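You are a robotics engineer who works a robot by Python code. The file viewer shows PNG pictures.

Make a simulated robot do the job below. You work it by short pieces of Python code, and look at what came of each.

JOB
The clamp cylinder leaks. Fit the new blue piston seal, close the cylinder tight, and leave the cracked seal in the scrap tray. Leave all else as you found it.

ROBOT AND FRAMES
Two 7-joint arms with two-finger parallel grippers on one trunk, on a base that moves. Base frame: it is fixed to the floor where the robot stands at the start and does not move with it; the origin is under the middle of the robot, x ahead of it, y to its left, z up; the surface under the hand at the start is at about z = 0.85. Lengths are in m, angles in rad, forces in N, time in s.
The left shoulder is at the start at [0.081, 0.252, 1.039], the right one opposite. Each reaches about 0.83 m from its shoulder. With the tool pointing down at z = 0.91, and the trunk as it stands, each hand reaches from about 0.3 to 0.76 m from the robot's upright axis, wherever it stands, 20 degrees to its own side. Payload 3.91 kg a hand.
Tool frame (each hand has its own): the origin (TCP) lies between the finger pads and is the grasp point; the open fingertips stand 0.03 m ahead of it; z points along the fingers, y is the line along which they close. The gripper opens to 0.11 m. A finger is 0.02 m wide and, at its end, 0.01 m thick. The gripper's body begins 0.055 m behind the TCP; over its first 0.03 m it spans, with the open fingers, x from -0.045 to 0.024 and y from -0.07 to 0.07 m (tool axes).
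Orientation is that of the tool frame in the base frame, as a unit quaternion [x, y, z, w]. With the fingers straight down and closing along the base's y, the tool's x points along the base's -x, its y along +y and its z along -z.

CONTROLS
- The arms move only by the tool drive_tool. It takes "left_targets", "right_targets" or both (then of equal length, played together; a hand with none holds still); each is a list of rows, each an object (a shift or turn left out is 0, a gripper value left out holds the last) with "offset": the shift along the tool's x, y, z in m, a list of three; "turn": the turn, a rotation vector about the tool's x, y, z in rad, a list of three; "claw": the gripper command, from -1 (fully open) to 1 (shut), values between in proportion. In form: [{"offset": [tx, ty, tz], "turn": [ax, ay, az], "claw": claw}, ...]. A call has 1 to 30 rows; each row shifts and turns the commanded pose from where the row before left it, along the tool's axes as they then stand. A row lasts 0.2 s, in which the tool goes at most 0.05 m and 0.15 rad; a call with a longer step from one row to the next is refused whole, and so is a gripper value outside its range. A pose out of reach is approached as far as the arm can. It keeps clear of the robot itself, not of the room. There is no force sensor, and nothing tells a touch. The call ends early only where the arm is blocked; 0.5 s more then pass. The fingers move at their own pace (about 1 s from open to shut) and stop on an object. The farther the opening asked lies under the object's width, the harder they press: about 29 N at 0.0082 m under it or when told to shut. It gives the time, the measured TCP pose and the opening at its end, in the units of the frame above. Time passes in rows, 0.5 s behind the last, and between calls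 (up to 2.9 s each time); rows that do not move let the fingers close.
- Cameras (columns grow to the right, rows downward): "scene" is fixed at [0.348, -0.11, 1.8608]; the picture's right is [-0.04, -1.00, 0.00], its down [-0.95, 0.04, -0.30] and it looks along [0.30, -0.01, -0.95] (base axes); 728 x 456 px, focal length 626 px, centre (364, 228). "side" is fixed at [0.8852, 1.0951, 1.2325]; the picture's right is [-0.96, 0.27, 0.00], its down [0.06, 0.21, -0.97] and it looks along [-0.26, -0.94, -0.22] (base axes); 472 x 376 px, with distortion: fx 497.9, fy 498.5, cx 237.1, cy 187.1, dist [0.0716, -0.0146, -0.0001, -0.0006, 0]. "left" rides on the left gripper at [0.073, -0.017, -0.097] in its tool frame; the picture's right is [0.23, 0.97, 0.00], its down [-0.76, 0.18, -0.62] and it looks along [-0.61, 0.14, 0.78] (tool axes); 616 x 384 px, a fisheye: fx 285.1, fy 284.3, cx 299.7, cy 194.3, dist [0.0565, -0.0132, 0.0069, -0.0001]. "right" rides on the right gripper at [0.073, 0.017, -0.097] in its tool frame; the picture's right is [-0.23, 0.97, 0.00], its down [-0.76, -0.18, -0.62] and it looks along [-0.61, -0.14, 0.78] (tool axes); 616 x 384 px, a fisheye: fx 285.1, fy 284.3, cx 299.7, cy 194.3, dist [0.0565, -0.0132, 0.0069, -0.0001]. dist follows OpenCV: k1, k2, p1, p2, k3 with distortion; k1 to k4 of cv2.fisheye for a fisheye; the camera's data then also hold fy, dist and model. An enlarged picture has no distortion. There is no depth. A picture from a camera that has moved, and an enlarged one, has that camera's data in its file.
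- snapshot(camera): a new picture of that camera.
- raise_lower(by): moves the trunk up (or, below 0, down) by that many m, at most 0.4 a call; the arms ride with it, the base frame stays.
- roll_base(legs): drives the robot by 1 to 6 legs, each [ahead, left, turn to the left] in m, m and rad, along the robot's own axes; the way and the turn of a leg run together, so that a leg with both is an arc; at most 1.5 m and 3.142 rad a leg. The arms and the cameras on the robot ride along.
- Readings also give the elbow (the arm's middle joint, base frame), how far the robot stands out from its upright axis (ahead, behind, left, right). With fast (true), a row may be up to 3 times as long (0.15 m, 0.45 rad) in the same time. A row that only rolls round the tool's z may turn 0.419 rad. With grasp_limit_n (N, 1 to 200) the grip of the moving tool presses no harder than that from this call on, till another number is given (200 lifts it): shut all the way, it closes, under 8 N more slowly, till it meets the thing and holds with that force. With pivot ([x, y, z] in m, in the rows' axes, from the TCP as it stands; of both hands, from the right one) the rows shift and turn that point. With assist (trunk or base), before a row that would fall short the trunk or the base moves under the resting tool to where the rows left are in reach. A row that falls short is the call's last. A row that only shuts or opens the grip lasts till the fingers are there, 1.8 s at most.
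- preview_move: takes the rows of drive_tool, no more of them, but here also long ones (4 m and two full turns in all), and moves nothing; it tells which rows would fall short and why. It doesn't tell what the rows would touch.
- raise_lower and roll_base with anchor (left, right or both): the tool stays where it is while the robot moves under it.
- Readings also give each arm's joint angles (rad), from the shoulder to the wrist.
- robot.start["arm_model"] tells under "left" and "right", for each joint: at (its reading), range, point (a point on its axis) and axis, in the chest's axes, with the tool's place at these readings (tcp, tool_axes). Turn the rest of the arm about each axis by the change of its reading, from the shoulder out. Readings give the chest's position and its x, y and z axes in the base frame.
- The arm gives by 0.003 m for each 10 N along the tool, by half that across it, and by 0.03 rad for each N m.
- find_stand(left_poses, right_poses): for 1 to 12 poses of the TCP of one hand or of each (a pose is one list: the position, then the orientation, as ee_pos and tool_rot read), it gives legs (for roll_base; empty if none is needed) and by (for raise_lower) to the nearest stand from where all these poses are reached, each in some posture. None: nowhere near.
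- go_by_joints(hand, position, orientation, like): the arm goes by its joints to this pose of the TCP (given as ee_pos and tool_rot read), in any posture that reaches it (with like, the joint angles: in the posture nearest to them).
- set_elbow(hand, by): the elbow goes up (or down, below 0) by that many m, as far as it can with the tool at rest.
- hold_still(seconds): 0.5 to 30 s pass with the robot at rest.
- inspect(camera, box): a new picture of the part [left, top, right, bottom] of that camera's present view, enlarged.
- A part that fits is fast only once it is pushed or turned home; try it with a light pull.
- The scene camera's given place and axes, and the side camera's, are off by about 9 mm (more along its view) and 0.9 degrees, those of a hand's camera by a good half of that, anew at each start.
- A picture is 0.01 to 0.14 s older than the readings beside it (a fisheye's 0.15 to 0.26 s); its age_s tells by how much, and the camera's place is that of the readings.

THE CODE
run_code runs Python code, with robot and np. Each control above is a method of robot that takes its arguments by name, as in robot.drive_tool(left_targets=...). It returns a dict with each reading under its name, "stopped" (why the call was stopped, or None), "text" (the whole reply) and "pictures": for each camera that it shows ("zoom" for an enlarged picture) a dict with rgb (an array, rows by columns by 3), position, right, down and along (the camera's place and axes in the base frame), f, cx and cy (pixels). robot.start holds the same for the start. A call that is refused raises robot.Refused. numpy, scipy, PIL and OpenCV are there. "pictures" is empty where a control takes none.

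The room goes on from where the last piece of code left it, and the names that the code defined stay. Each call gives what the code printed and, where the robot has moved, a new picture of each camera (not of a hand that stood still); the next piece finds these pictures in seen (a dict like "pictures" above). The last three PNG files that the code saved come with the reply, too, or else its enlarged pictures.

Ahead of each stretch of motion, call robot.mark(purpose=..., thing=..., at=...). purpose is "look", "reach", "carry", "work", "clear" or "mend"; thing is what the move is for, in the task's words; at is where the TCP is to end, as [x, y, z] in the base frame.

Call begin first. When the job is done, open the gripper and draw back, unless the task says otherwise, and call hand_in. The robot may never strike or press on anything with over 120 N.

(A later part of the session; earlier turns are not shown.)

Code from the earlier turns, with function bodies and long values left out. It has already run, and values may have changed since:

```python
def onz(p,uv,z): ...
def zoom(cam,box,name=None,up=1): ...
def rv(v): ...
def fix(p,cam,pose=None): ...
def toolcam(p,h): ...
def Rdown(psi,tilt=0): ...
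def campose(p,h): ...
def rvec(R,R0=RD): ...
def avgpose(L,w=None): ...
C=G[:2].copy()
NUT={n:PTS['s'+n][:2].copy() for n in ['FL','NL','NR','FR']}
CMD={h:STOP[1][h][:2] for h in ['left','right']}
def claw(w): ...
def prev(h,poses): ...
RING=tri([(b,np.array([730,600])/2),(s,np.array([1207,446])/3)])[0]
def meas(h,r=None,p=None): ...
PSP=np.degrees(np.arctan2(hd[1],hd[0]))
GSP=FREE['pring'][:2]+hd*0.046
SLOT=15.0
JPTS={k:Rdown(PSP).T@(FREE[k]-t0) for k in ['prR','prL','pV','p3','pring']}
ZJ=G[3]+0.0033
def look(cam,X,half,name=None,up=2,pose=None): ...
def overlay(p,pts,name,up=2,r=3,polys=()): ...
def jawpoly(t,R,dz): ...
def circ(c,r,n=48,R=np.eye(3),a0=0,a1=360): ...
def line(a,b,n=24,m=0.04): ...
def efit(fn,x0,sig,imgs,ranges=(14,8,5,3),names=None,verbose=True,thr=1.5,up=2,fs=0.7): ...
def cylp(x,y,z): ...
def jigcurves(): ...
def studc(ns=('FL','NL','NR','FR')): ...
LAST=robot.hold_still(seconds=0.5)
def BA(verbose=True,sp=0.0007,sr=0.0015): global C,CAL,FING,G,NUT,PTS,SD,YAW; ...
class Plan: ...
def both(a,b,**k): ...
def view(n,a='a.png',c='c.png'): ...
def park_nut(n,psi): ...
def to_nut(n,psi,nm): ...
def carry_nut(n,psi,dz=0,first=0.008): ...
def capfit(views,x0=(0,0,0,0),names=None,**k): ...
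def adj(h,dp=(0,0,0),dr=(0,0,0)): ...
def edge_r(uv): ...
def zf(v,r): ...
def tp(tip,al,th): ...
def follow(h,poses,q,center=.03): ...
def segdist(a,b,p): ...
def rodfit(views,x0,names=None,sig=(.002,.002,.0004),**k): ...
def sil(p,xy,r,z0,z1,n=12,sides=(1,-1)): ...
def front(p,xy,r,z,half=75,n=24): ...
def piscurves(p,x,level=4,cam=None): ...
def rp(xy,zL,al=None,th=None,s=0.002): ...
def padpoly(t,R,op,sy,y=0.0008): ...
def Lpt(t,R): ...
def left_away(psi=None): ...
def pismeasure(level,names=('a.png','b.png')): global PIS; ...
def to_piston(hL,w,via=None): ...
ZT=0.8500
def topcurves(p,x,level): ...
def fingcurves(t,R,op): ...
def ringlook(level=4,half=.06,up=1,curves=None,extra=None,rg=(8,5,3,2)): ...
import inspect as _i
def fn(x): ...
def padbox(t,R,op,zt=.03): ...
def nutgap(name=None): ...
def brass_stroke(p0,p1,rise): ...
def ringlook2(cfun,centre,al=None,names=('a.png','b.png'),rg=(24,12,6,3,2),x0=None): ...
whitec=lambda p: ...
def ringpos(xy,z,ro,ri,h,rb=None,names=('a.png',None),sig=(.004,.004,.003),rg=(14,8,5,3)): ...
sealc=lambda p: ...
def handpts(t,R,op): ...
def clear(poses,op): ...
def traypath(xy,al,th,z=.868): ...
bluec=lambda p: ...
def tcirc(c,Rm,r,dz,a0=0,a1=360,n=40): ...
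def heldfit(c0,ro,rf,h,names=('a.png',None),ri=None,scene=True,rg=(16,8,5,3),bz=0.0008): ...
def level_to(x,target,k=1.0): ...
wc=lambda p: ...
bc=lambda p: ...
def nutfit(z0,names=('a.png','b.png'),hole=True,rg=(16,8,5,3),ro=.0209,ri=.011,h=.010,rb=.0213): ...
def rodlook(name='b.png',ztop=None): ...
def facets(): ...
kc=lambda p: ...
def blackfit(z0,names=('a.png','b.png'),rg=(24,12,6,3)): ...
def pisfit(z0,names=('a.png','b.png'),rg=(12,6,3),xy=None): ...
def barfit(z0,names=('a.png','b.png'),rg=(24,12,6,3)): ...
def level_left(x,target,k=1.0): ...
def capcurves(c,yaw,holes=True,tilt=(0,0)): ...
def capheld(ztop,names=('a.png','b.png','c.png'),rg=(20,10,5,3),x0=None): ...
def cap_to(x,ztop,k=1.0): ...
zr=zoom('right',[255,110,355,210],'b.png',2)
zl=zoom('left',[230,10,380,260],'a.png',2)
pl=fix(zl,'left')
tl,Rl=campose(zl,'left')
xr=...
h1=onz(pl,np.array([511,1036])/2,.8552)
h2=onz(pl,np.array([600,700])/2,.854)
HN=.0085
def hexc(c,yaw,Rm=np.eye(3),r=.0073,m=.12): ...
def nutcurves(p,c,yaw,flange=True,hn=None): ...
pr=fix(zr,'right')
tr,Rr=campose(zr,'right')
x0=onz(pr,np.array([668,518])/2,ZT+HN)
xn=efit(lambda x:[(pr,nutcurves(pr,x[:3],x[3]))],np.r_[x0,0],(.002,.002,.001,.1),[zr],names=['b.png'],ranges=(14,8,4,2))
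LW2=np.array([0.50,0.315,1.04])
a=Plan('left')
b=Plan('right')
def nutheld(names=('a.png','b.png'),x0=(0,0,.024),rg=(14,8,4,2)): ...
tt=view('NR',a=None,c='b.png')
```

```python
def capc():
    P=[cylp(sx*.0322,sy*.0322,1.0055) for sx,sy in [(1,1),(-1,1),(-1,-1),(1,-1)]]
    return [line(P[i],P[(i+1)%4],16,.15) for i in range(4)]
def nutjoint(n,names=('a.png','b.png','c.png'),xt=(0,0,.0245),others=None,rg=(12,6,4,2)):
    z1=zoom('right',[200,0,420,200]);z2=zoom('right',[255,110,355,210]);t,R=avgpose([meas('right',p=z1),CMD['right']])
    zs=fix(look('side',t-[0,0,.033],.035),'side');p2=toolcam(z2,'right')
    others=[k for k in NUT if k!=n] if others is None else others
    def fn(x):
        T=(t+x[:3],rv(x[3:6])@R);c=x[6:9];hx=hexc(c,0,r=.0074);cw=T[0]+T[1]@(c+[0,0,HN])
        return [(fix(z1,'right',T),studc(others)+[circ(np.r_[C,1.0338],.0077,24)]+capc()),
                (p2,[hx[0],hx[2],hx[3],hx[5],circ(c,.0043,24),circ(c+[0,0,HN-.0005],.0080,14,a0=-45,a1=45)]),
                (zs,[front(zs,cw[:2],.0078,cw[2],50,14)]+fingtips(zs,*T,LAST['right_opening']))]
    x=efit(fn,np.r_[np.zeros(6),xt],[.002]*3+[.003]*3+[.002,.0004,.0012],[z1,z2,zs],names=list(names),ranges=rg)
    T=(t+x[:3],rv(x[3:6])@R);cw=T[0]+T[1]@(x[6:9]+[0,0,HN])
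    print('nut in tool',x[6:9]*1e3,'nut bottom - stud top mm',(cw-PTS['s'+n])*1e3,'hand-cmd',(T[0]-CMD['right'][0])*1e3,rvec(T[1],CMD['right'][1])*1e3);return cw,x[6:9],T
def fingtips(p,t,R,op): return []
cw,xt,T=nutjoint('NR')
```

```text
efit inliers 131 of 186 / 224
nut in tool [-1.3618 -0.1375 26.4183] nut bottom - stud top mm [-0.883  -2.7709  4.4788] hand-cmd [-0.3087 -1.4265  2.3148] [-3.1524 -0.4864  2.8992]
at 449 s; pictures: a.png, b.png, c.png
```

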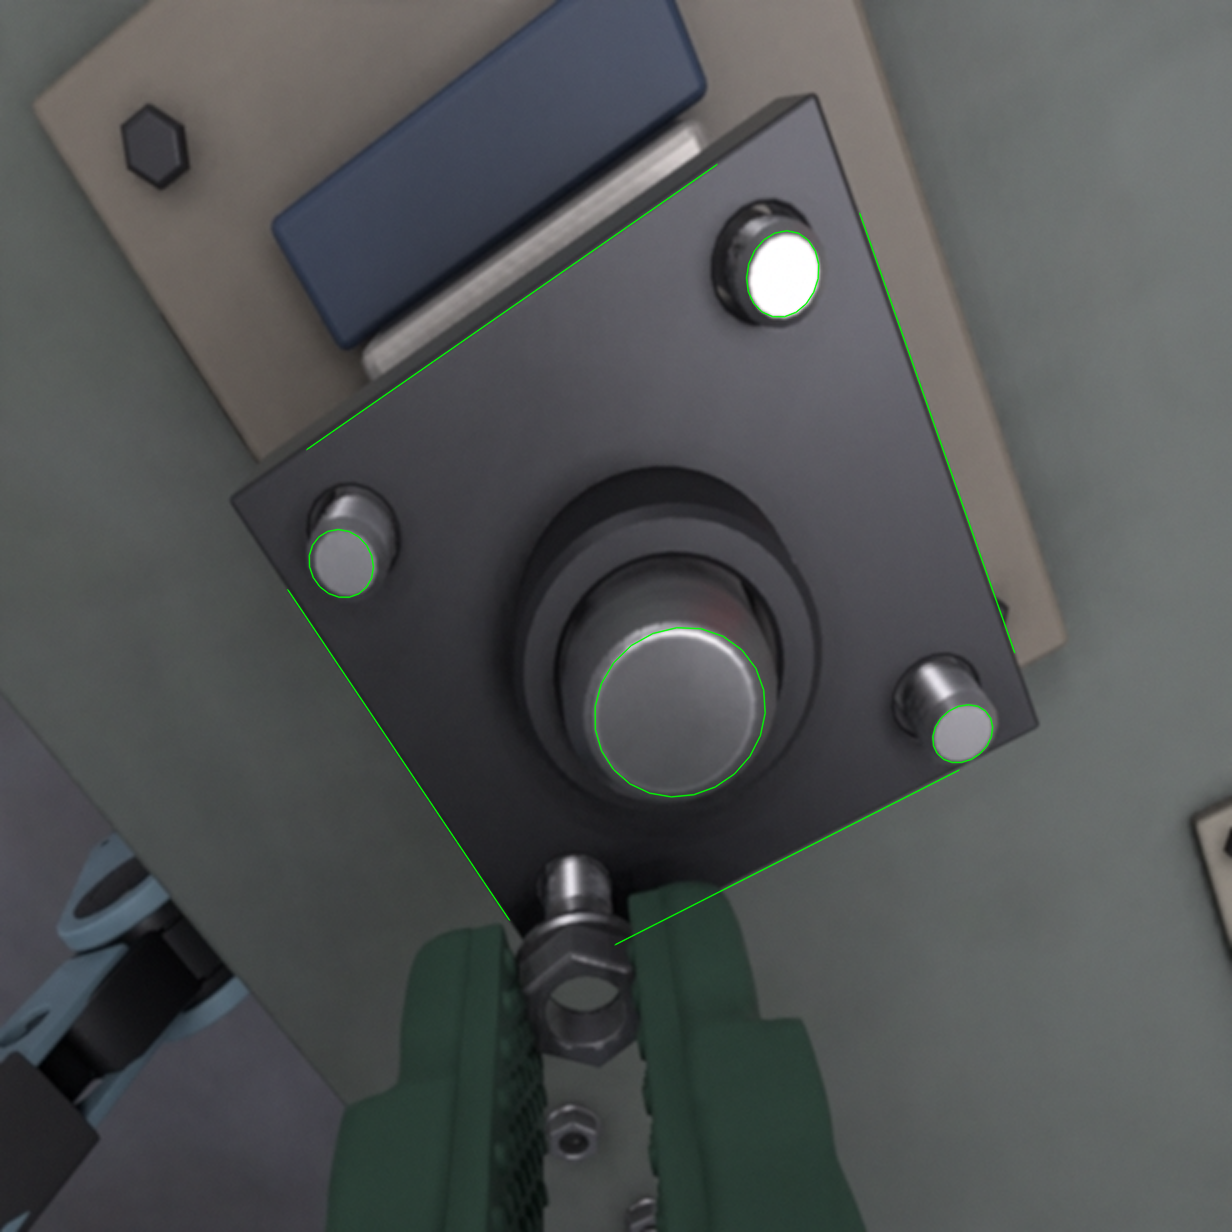

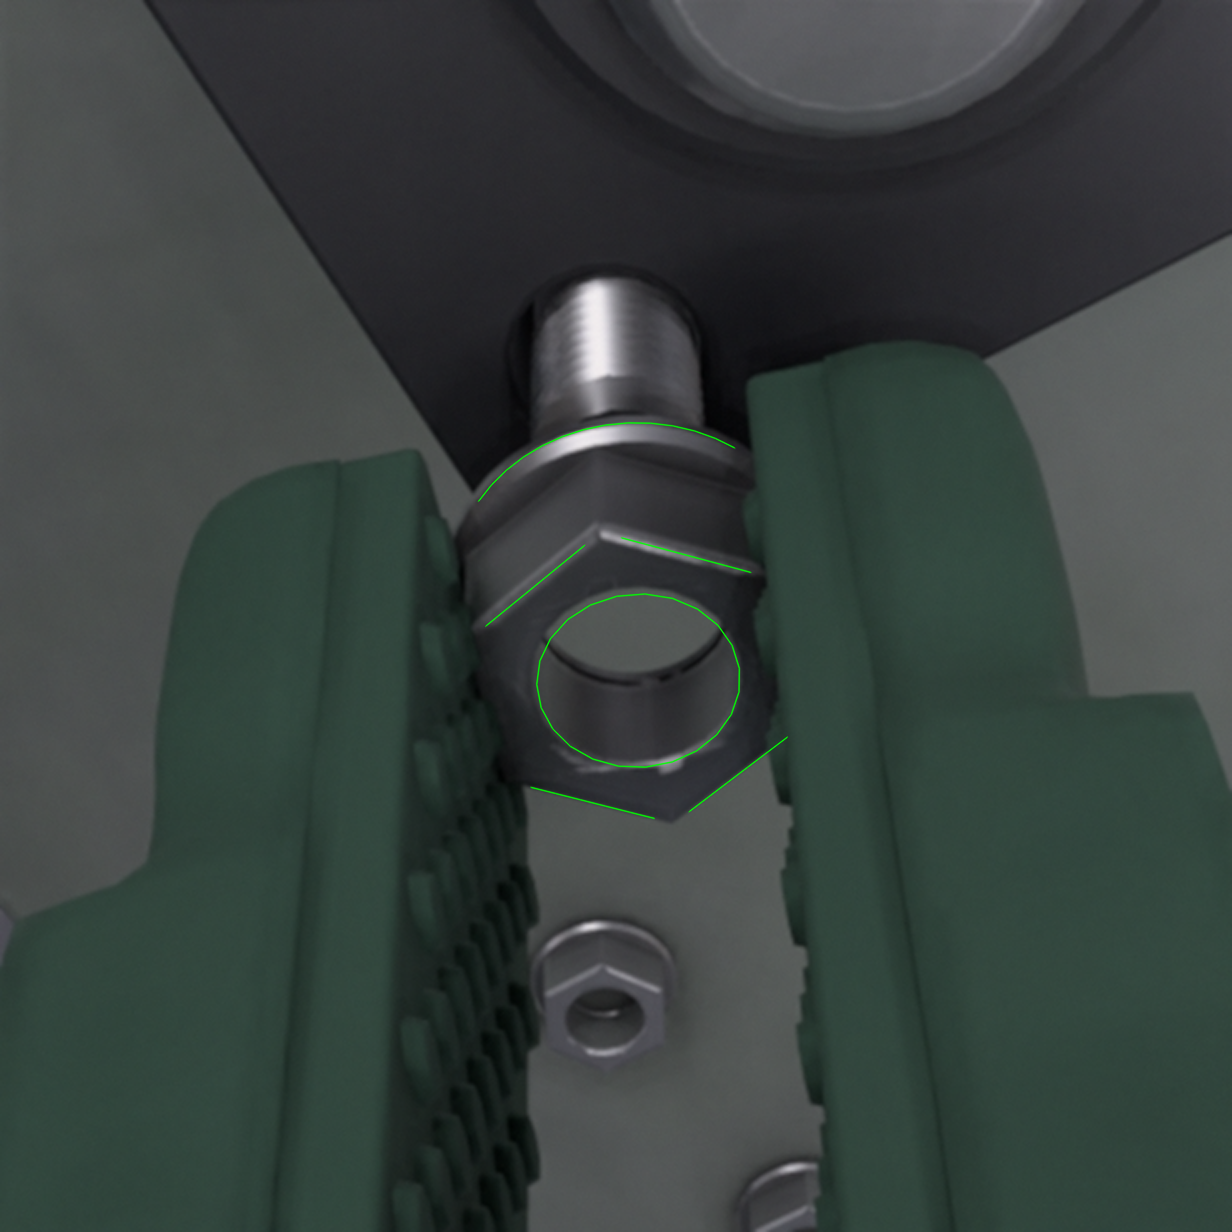

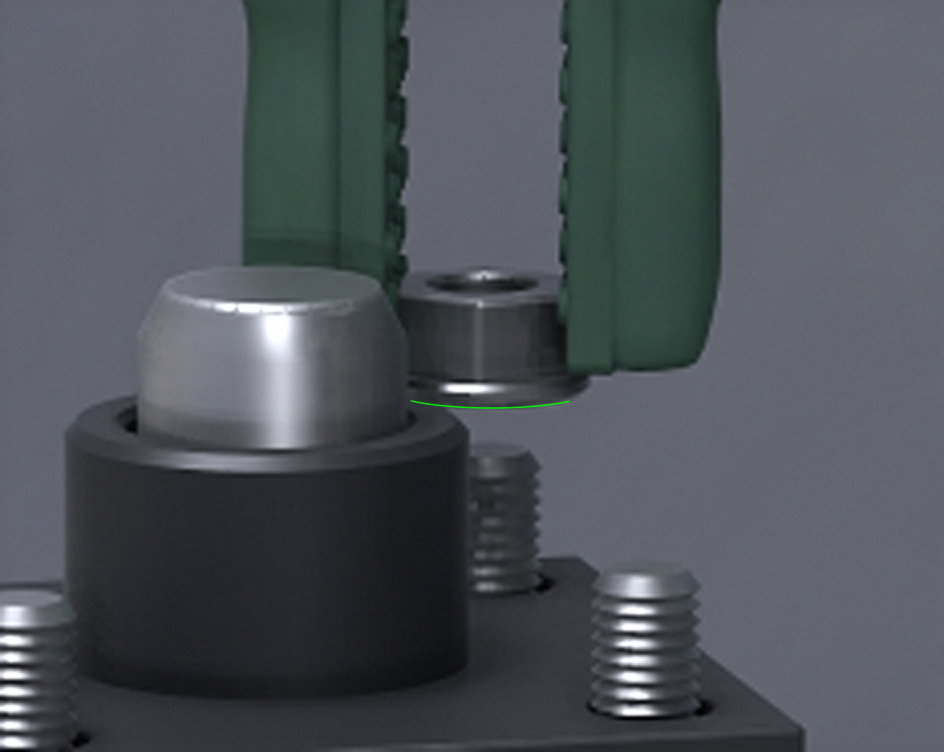

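```python
d=PTS['sNR']+[0,0,.0017]-cw
p=Plan('right');p.to(CMD['right'][0]+d,n=1).wait();p.go()
cw,xt,T=nutjoint('NR',xt=xt,names=(None,'b.png','c.png'))
```

```text
right t=449.7 cmd=[0.5585 0.0282 1.0502] err_mm=[-0.247  -2.2726 -1.162 ] rot_mrad=[ 2.4 -3.   0.7] open=0.0121 q=[ 2.072  0.154 -1.723  1.651  1.756 -1.433 -2.897] stopped=None
efit inliers 128 of 167 / 224
nut in tool [-1.802  -0.3532 27.1363] nut bottom - stud top mm [-0.2742 -1.5458 -1.6888] hand-cmd [-0.2321 -2.6511 -0.3559] [-2.5742 -0.5907  1.3166]
at 450 s; pictures: scene, right, side, b.png, c.png
```

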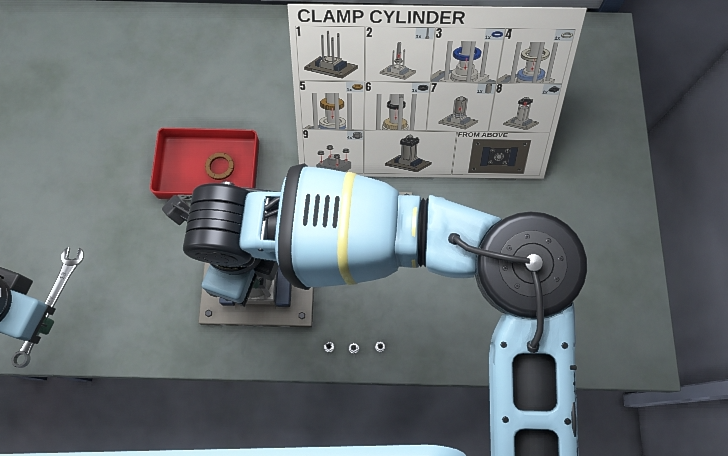

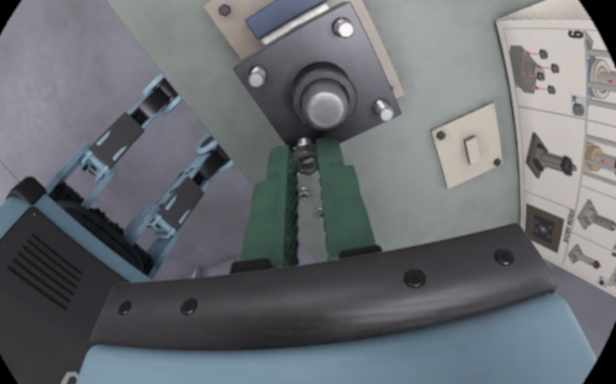

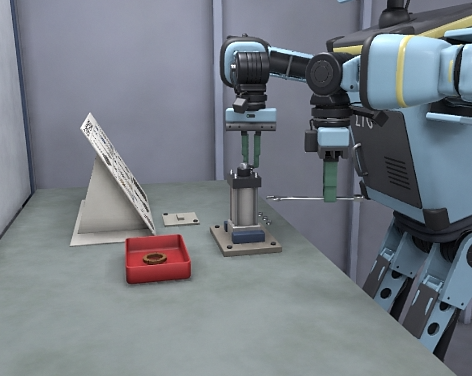

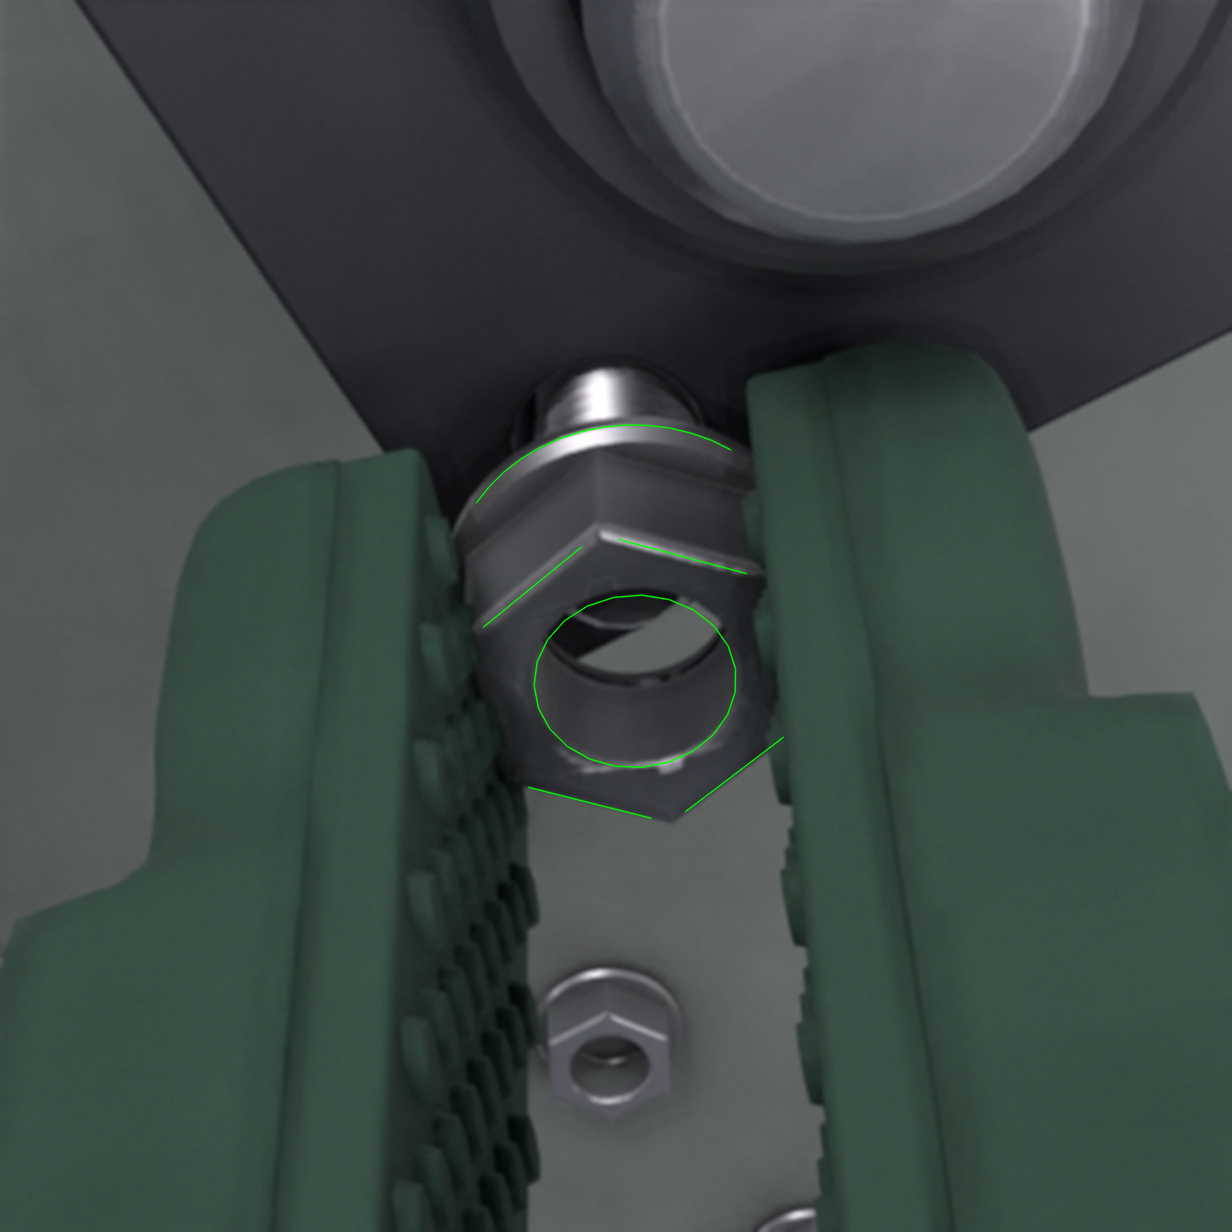

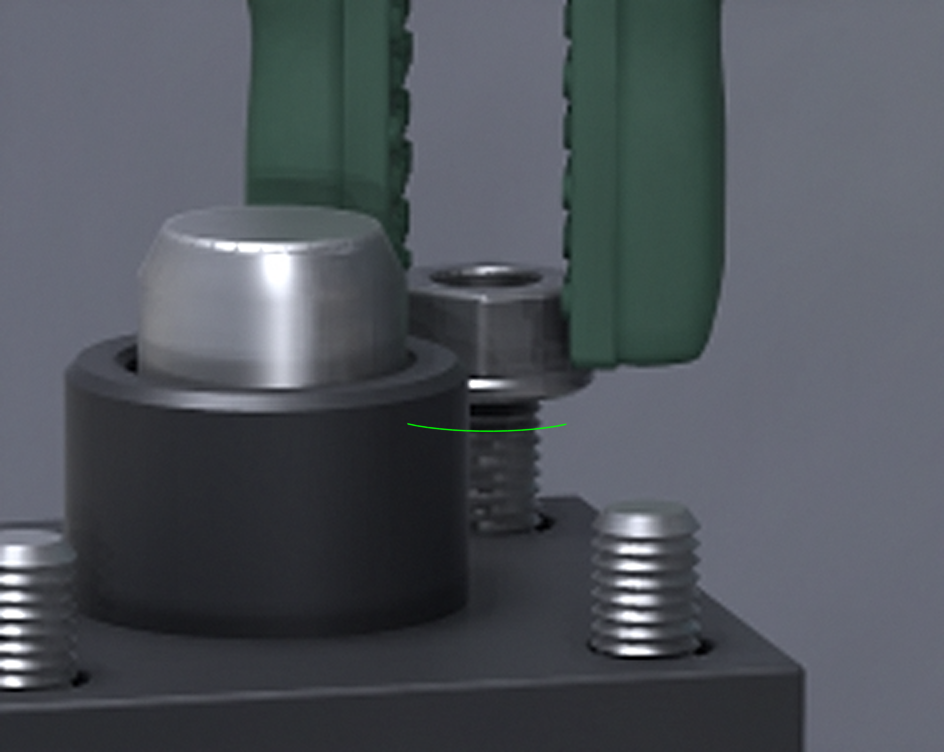

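```python
def nutjoint(n,names=('a.png','b.png','c.png'),xt=(0,0,.0250),others=None,rg=(12,6,4,2),x0=np.zeros(3)):
    z1=zoom('right',[200,0,420,200]);z2=zoom('right',[255,110,355,210]);t,R=avgpose([meas('right',p=z1),CMD['right']])
    zs=fix(look('side',t-[0,0,.033],.035),'side');p2=toolcam(z2,'right')
    others=[k for k in NUT if k!=n] if others is None else others;op=LAST['right_opening']
    def fn(x):
        T=(t+x[:3],rv(x[3:6])@R);c=x[6:9];hx=hexc(c,0,r=.0074);ct=T[0]+T[1]@c
        Q=lambda a,b,z:T[0]+T[1]@[a,b,z];v=T[1].T@(zs['position']-T[0]);sx=np.sign(v[0])
        tips=[line(Q(sx*.0097,s*(op/2+.0008),.03),Q(sx*.0097,s*(op/2+.0035),.03),4) for s in(1,-1)]
        a=np.degrees(np.arctan2(*(zs['position']-ct)[1::-1]))
        return [(fix(z1,'right',T),studc(others)+[circ(np.r_[C,1.0338],.0077,24)]+capc()),
                (p2,[hx[0],hx[2],hx[3],hx[5],circ(c,.0043,24),circ(c+[0,0,HN-.0005],.0080,14,a0=-45,a1=45)]),
                (zs,[circ(ct,.0043,12,a0=a-60,a1=a+60)]+tips)]
    x=efit(fn,np.r_[x0,np.zeros(3),xt],[.002]*3+[.003]*3+[.002,.0004,.0007],[z1,z2,zs],names=[names[0],None,names[2]],ranges=rg)
    T=(t+x[:3],rv(x[3:6])@R);cw=T[0]+T[1]@(x[6:9]+[0,0,HN]);st=T[1].T@(PTS['s'+n]-T[0])
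    if names[1]: overlay(dict(p2,rgb=z2['rgb']),[],names[1],2,polys=fn(x)[1][1]+[circ(st,.0031),circ(st+[0,0,.0102],.0039)])
    print('nut in tool',x[6:9]*1e3,'nut bottom - stud top mm',(cw-PTS['s'+n])*1e3,'hand-cmd',(T[0]-CMD['right'][0])*1e3,rvec(T[1],CMD['right'][1])*1e3);return cw,x[6:9],T
cw,xt,T=nutjoint('NR',xt=(-.0007,0,.0252))
```

```text
efit inliers 137 of 184 / 230
nut in tool [-0.8608 -0.2717 26.0024] nut bottom - stud top mm [ 0.0854 -0.6871 -0.7125] hand-cmd [-0.3149 -2.6528 -0.5107] [-2.5717 -1.92    1.1114]
at 450 s; pictures: a.png, c.png, b.png
```

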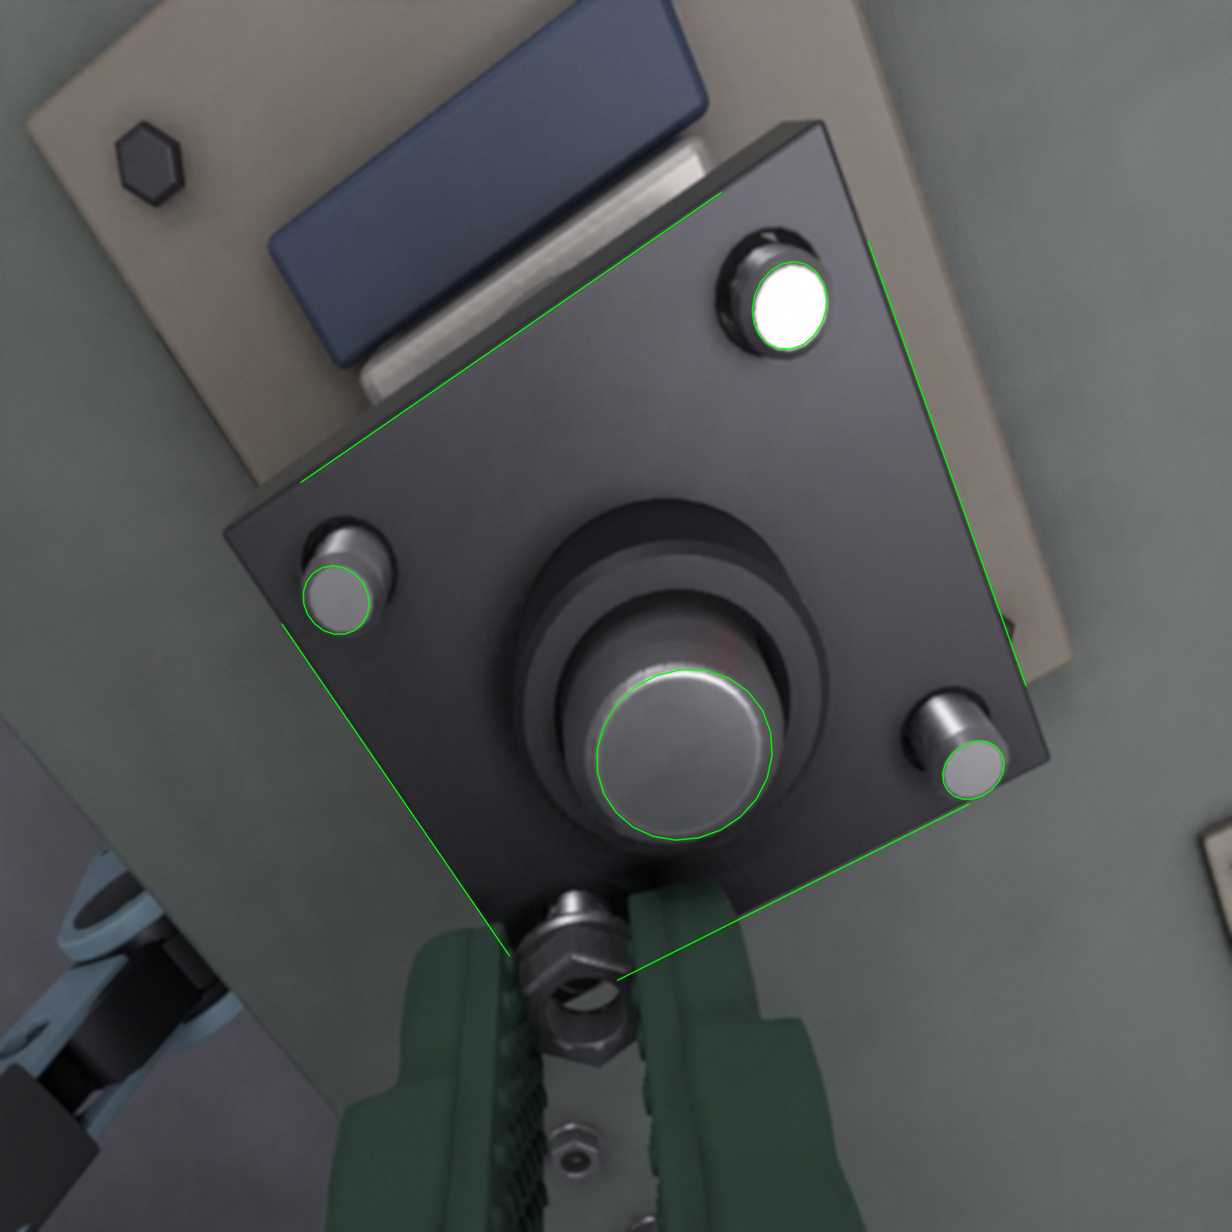

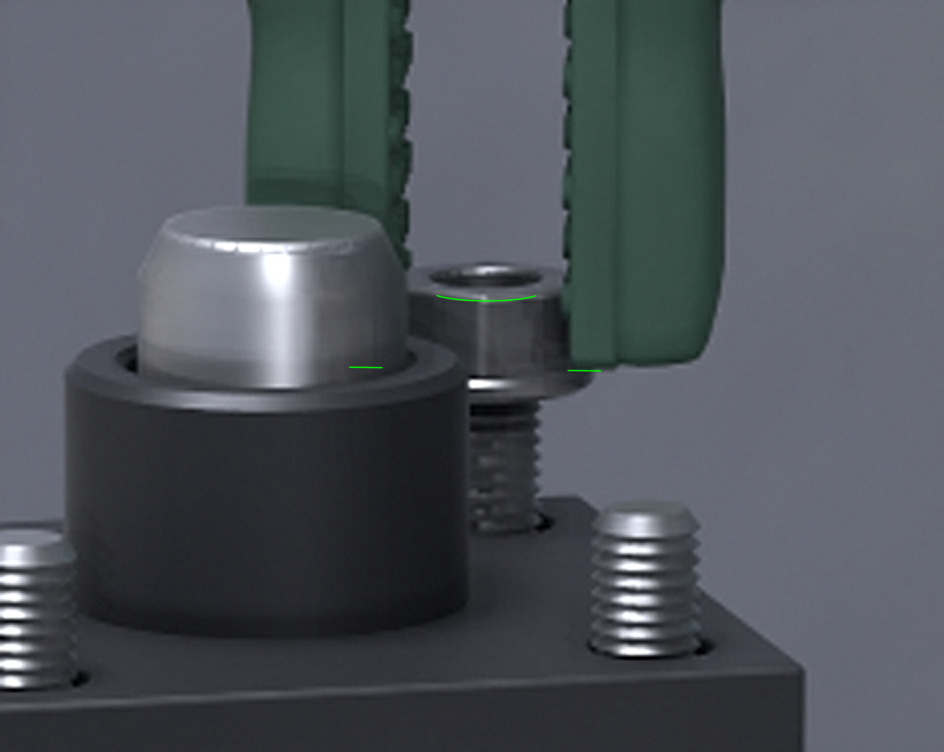

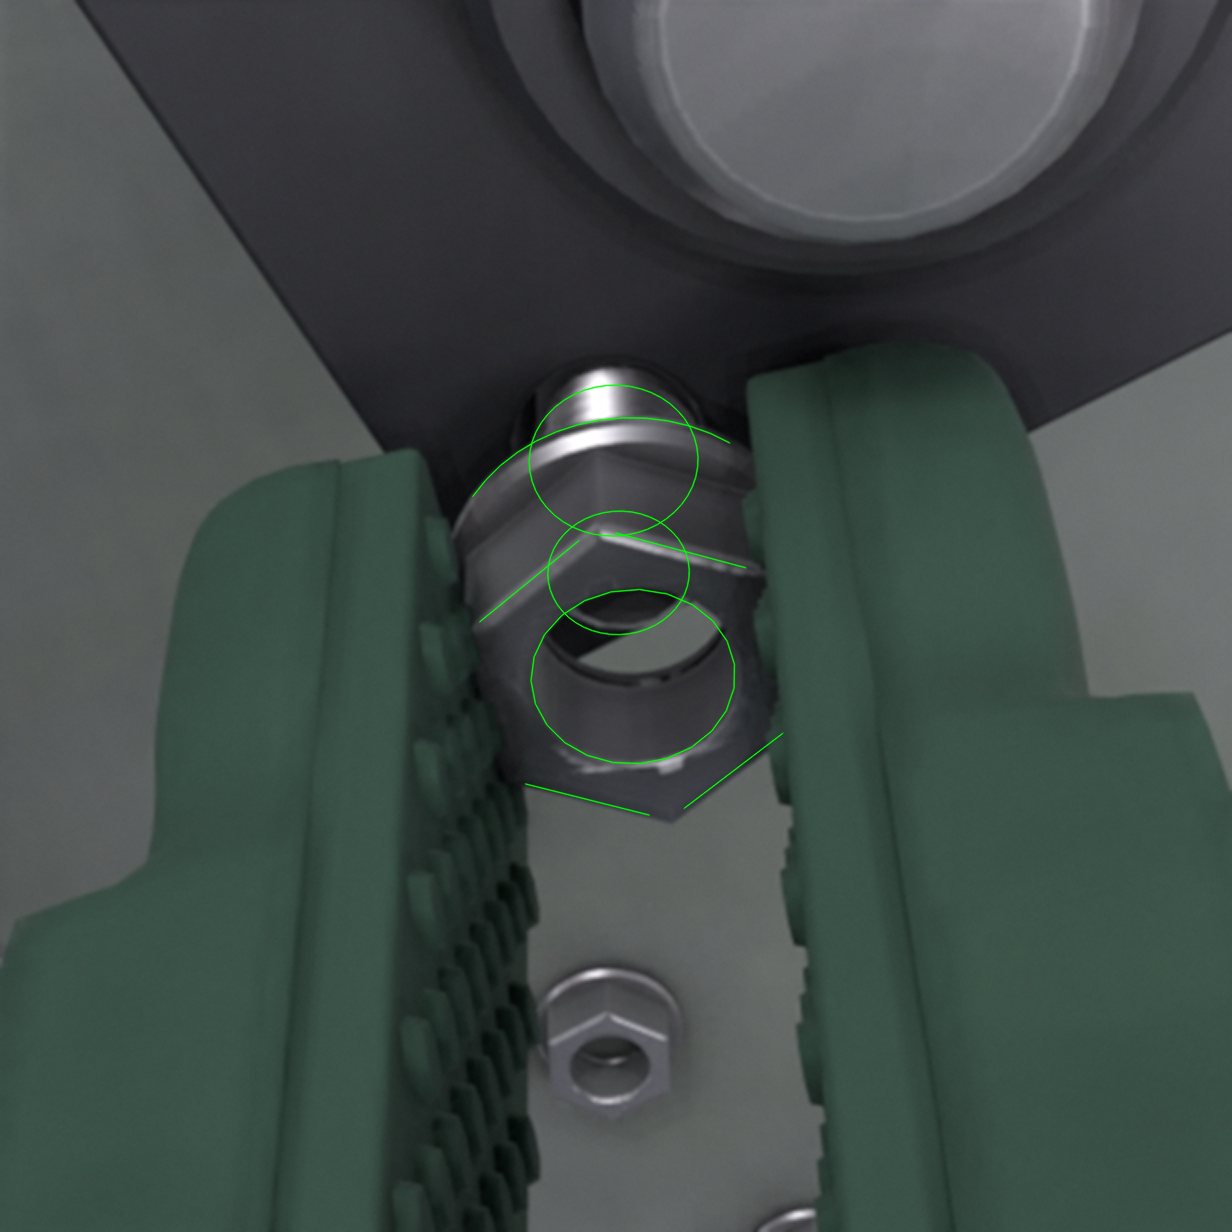

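```python
robot.mark(purpose='work',thing='first nut',at=[*map(float,NUT['NR']),1.04])
P,R=CMD['right']
p=Plan('right');p.to(P+R[:,0]*.0006+[0,0,-.0005],n=1).up(-.0065,n=3).wait();p.go()
def nutside(n,name='c.png',half=.035):
    zs=fix(look('side',np.r_[NUT[n],1.014],half),'side')
    overlay(zs,[],name,2,polys=[front(zs,NUT[n],.008,1.0055+h,35,8) for h in(0,.005)]);return zs
nutside('NR');zoom('right',[255,110,355,210],'b.png',2);None
```

```text
right t=450.8 cmd=[0.5587 0.0288 1.0432] err_mm=[-0.7072 -2.2165 -0.3597] rot_mrad=[-0.6 -2.6  0.9] open=0.0121 q=[ 2.061  0.148 -1.728  1.649  1.745 -1.431 -2.894] stopped=None
at 451 s; pictures: scene, right, side, c.png, b.png
```

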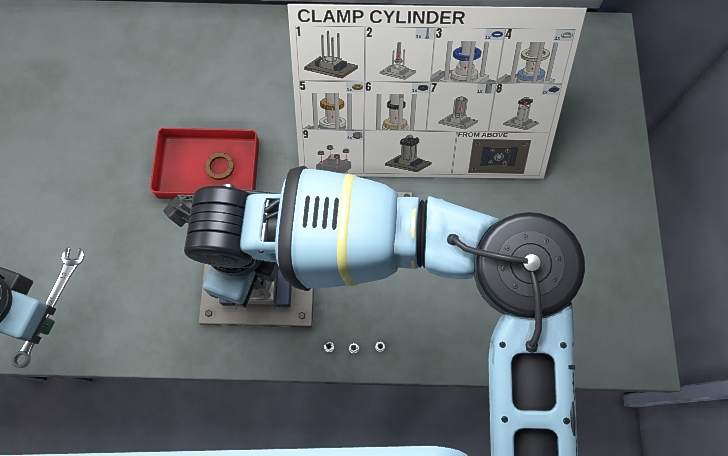

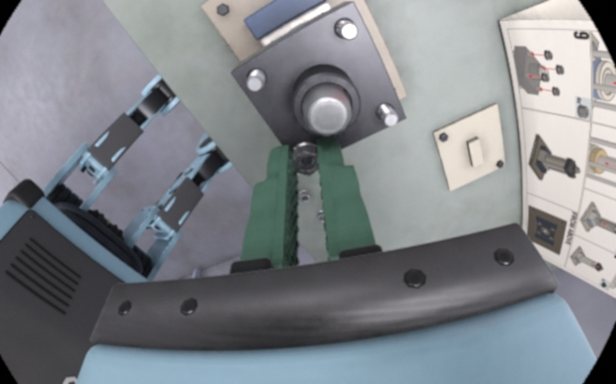

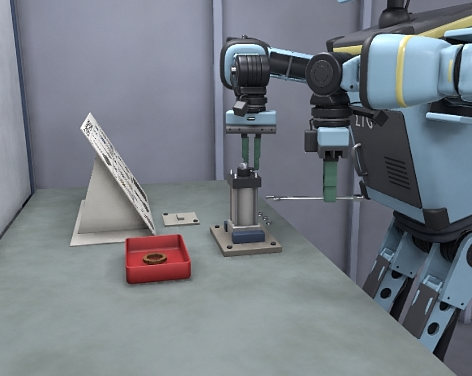

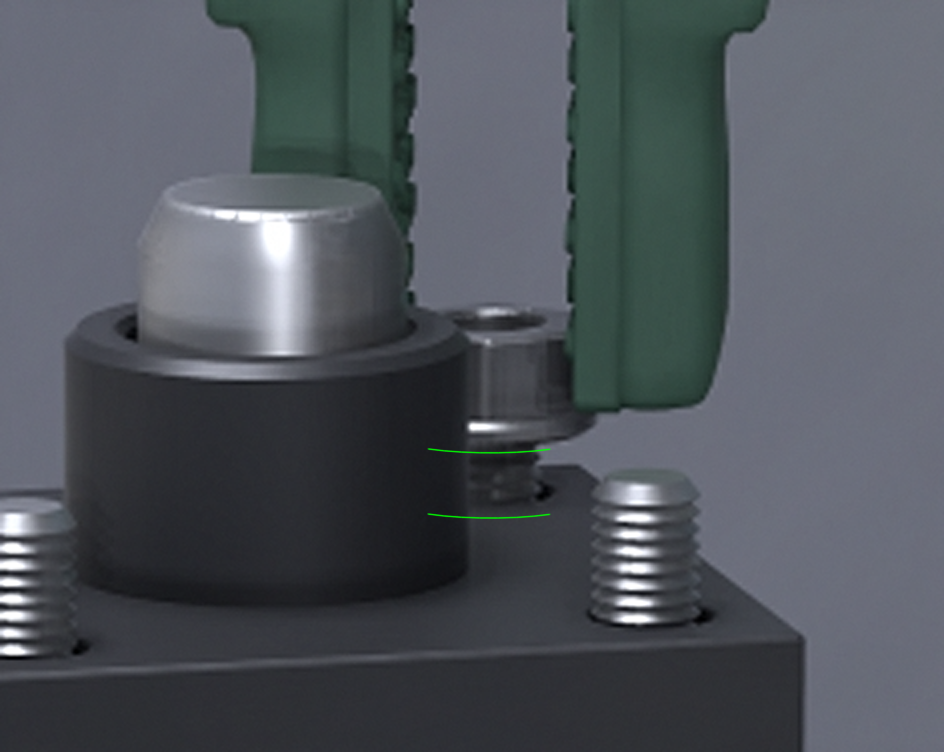

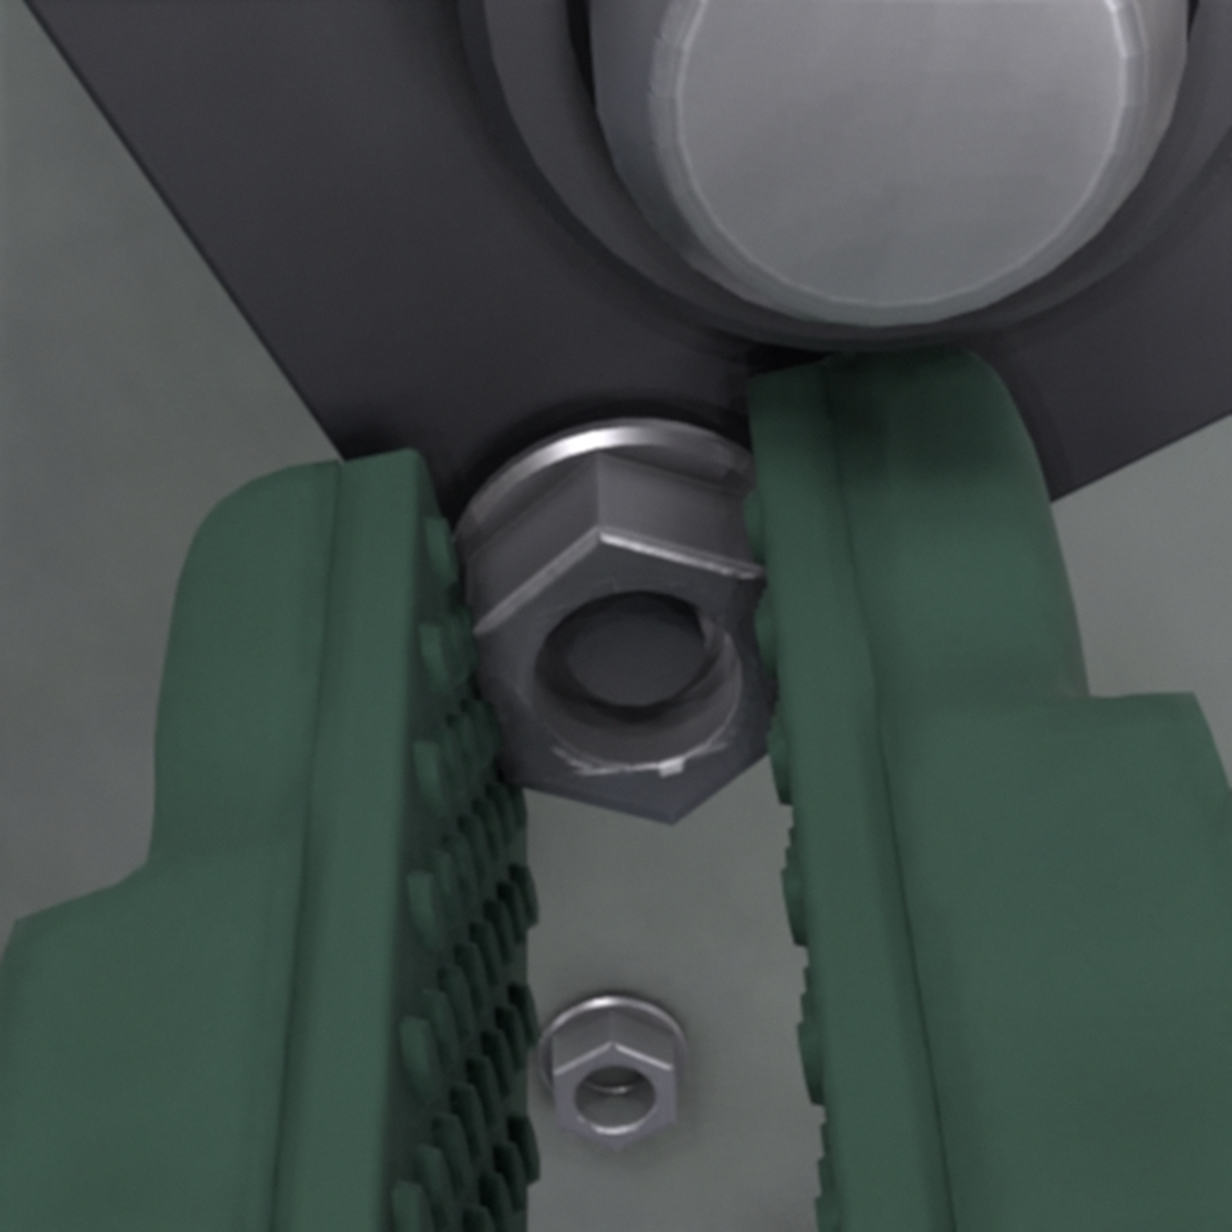

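```python
adj('right',(-.8,-2.6,0))
p=Plan('right');p.to([*NUT['NR'],CMD['right'][0][2]-.0003],n=1).roll(-110,23).wait();p.go()
nutside('NR');zoom('right',[255,110,355,210],'b.png',2);None
```

```text
right t=454.7 cmd=[0.5576 0.0254 1.0429] err_mm=[1.4632 1.317  0.144 ] rot_mrad=[ 1.9  1.6 -6.6] open=0.0121 q=[ 2.594 -0.148 -2.388  1.642  2.524 -0.852  3.   ] stopped=None
at 455 s; pictures: scene, side, c.png, b.png
```

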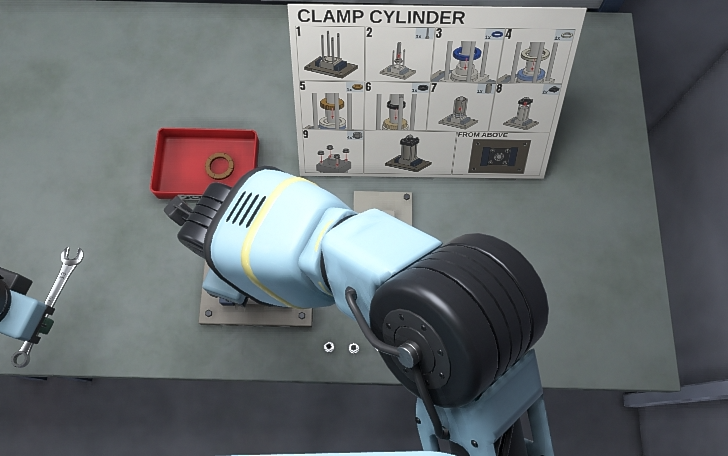

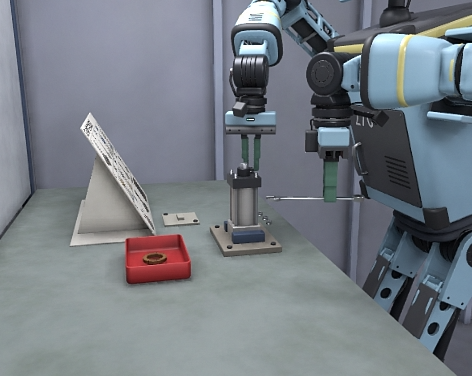

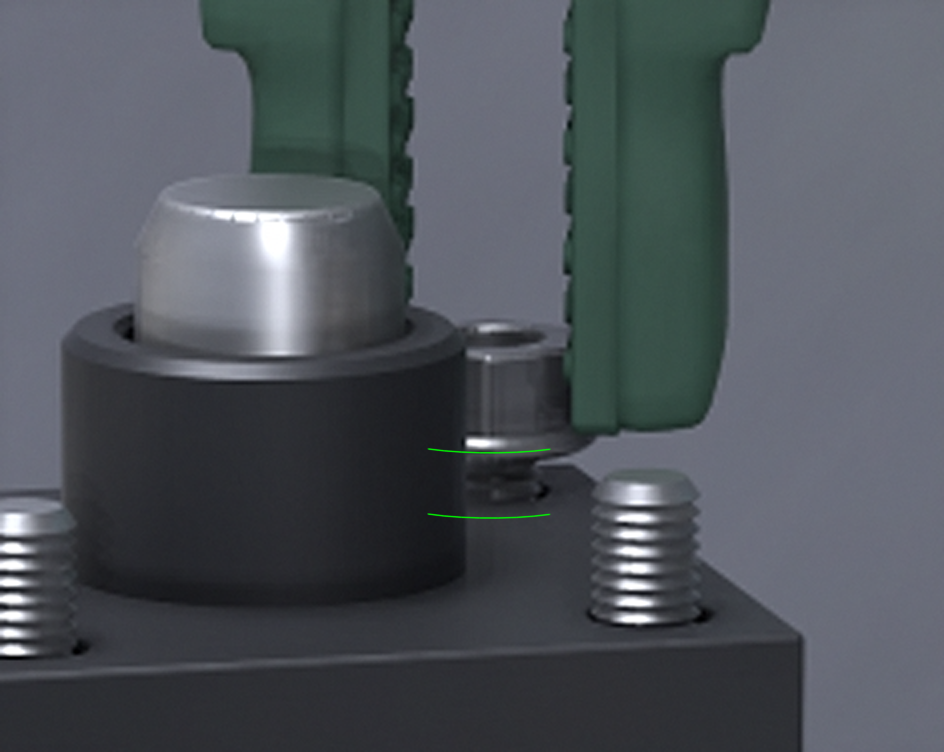

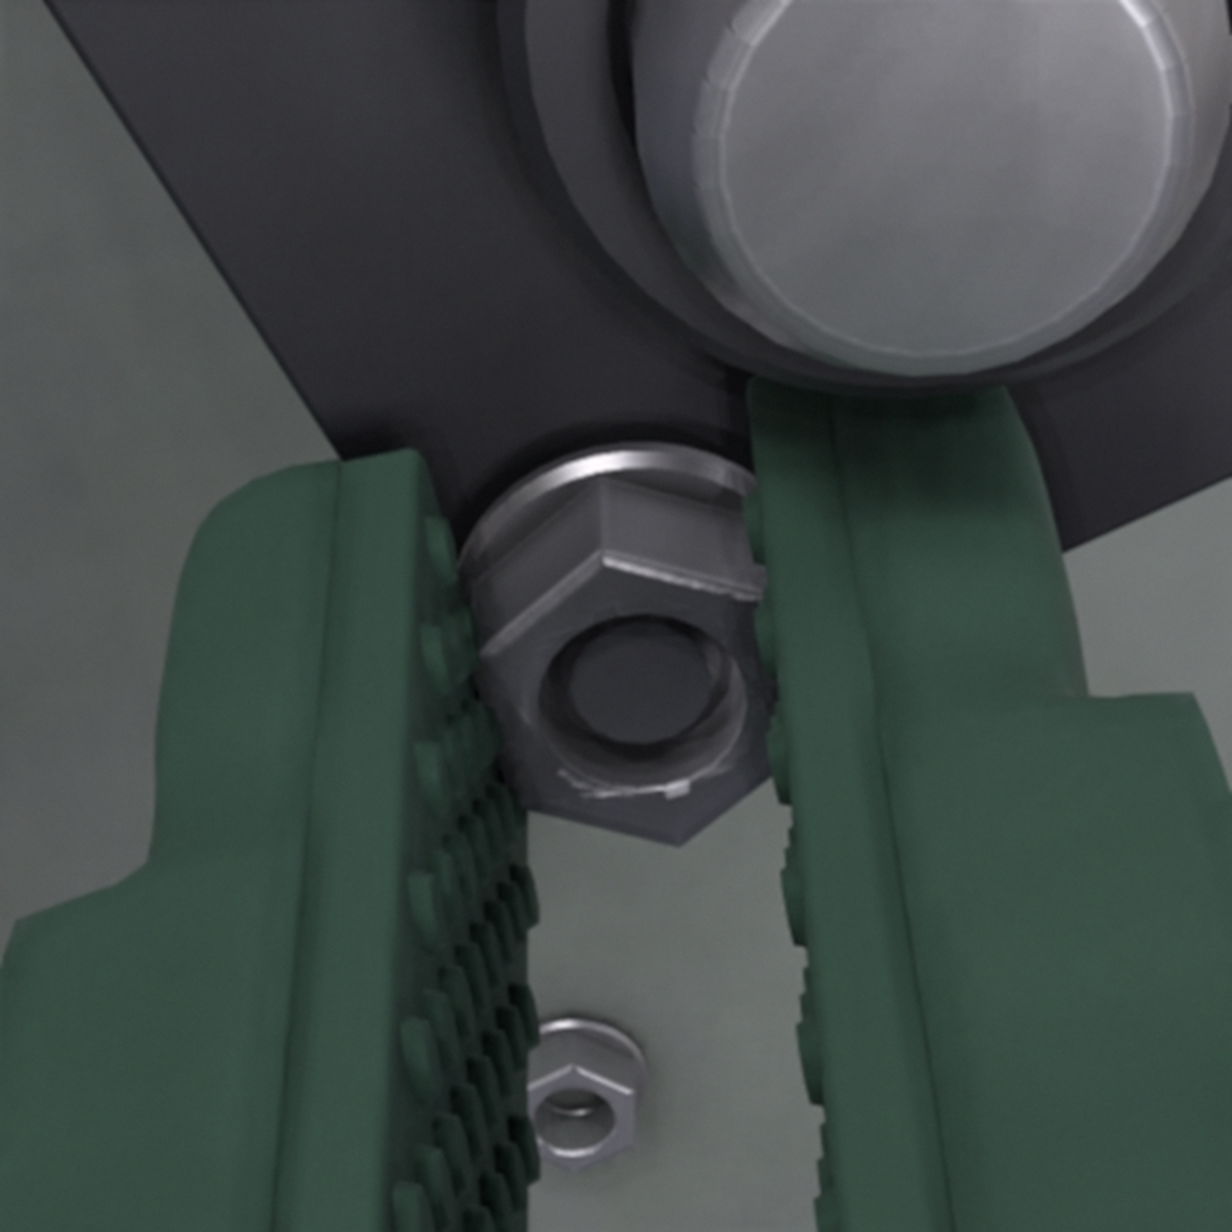

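```python
TURN={'NR':360}
def rise(n): return 0.0051-0.00125*TURN[n]/360
def handfit(n,name=None,others=None):
    z1=zoom('right',[200,0,420,200]);t,R=avgpose([meas('right',p=z1),CMD['right']])
    others=[k for k in NUT if k not in TURN] if others is None else others
    def fn(x):
        T=(t+x[:3],rv(x[3:6])@R);return [(fix(z1,'right',T),studc(list(NUT))+[circ(np.r_[C,1.0338],.0077,24)]+capc())]
    x=efit(fn,np.zeros(6),[.002,.002,.0005]+[.002]*3,[z1],names=[name],ranges=(12,6,4,2),verbose=False)
    T=(t+x[:3],rv(x[3:6])@R);tip=lambda T:T[0]+T[1]@[0,0,.03]
    d=(tip(T)-tip(CMD['right']))*1e3;print(' tip-cmd mm',d,'rot',rvec(T[1],CMD['right'][1])*1e3,'reading',(meas('right')[0]-CMD['right'][0])*1e3);return d
p=Plan('right');p.grip(claw(.022)).z(1.067,n=1).roll(250,23.5).wait();p.go()
d=handfit('NR','a.png')
```

```text
right t=459.1 cmd=[0.5576 0.0254 1.067 ] err_mm=[ 2.105   0.6927 -0.0011] rot_mrad=[-3.7  2.1  0.9] open=0.0222 q=[ 2.04   0.155 -1.641  1.634  1.735 -1.52  -2.899] stopped=None
 tip-cmd mm [ 1.1541  0.7416 -0.5668] rot [-3.9044  3.3945  2.7163] reading [ 2.105   0.6927 -0.0011]
at 459 s; pictures: scene, right, side, a.png
```

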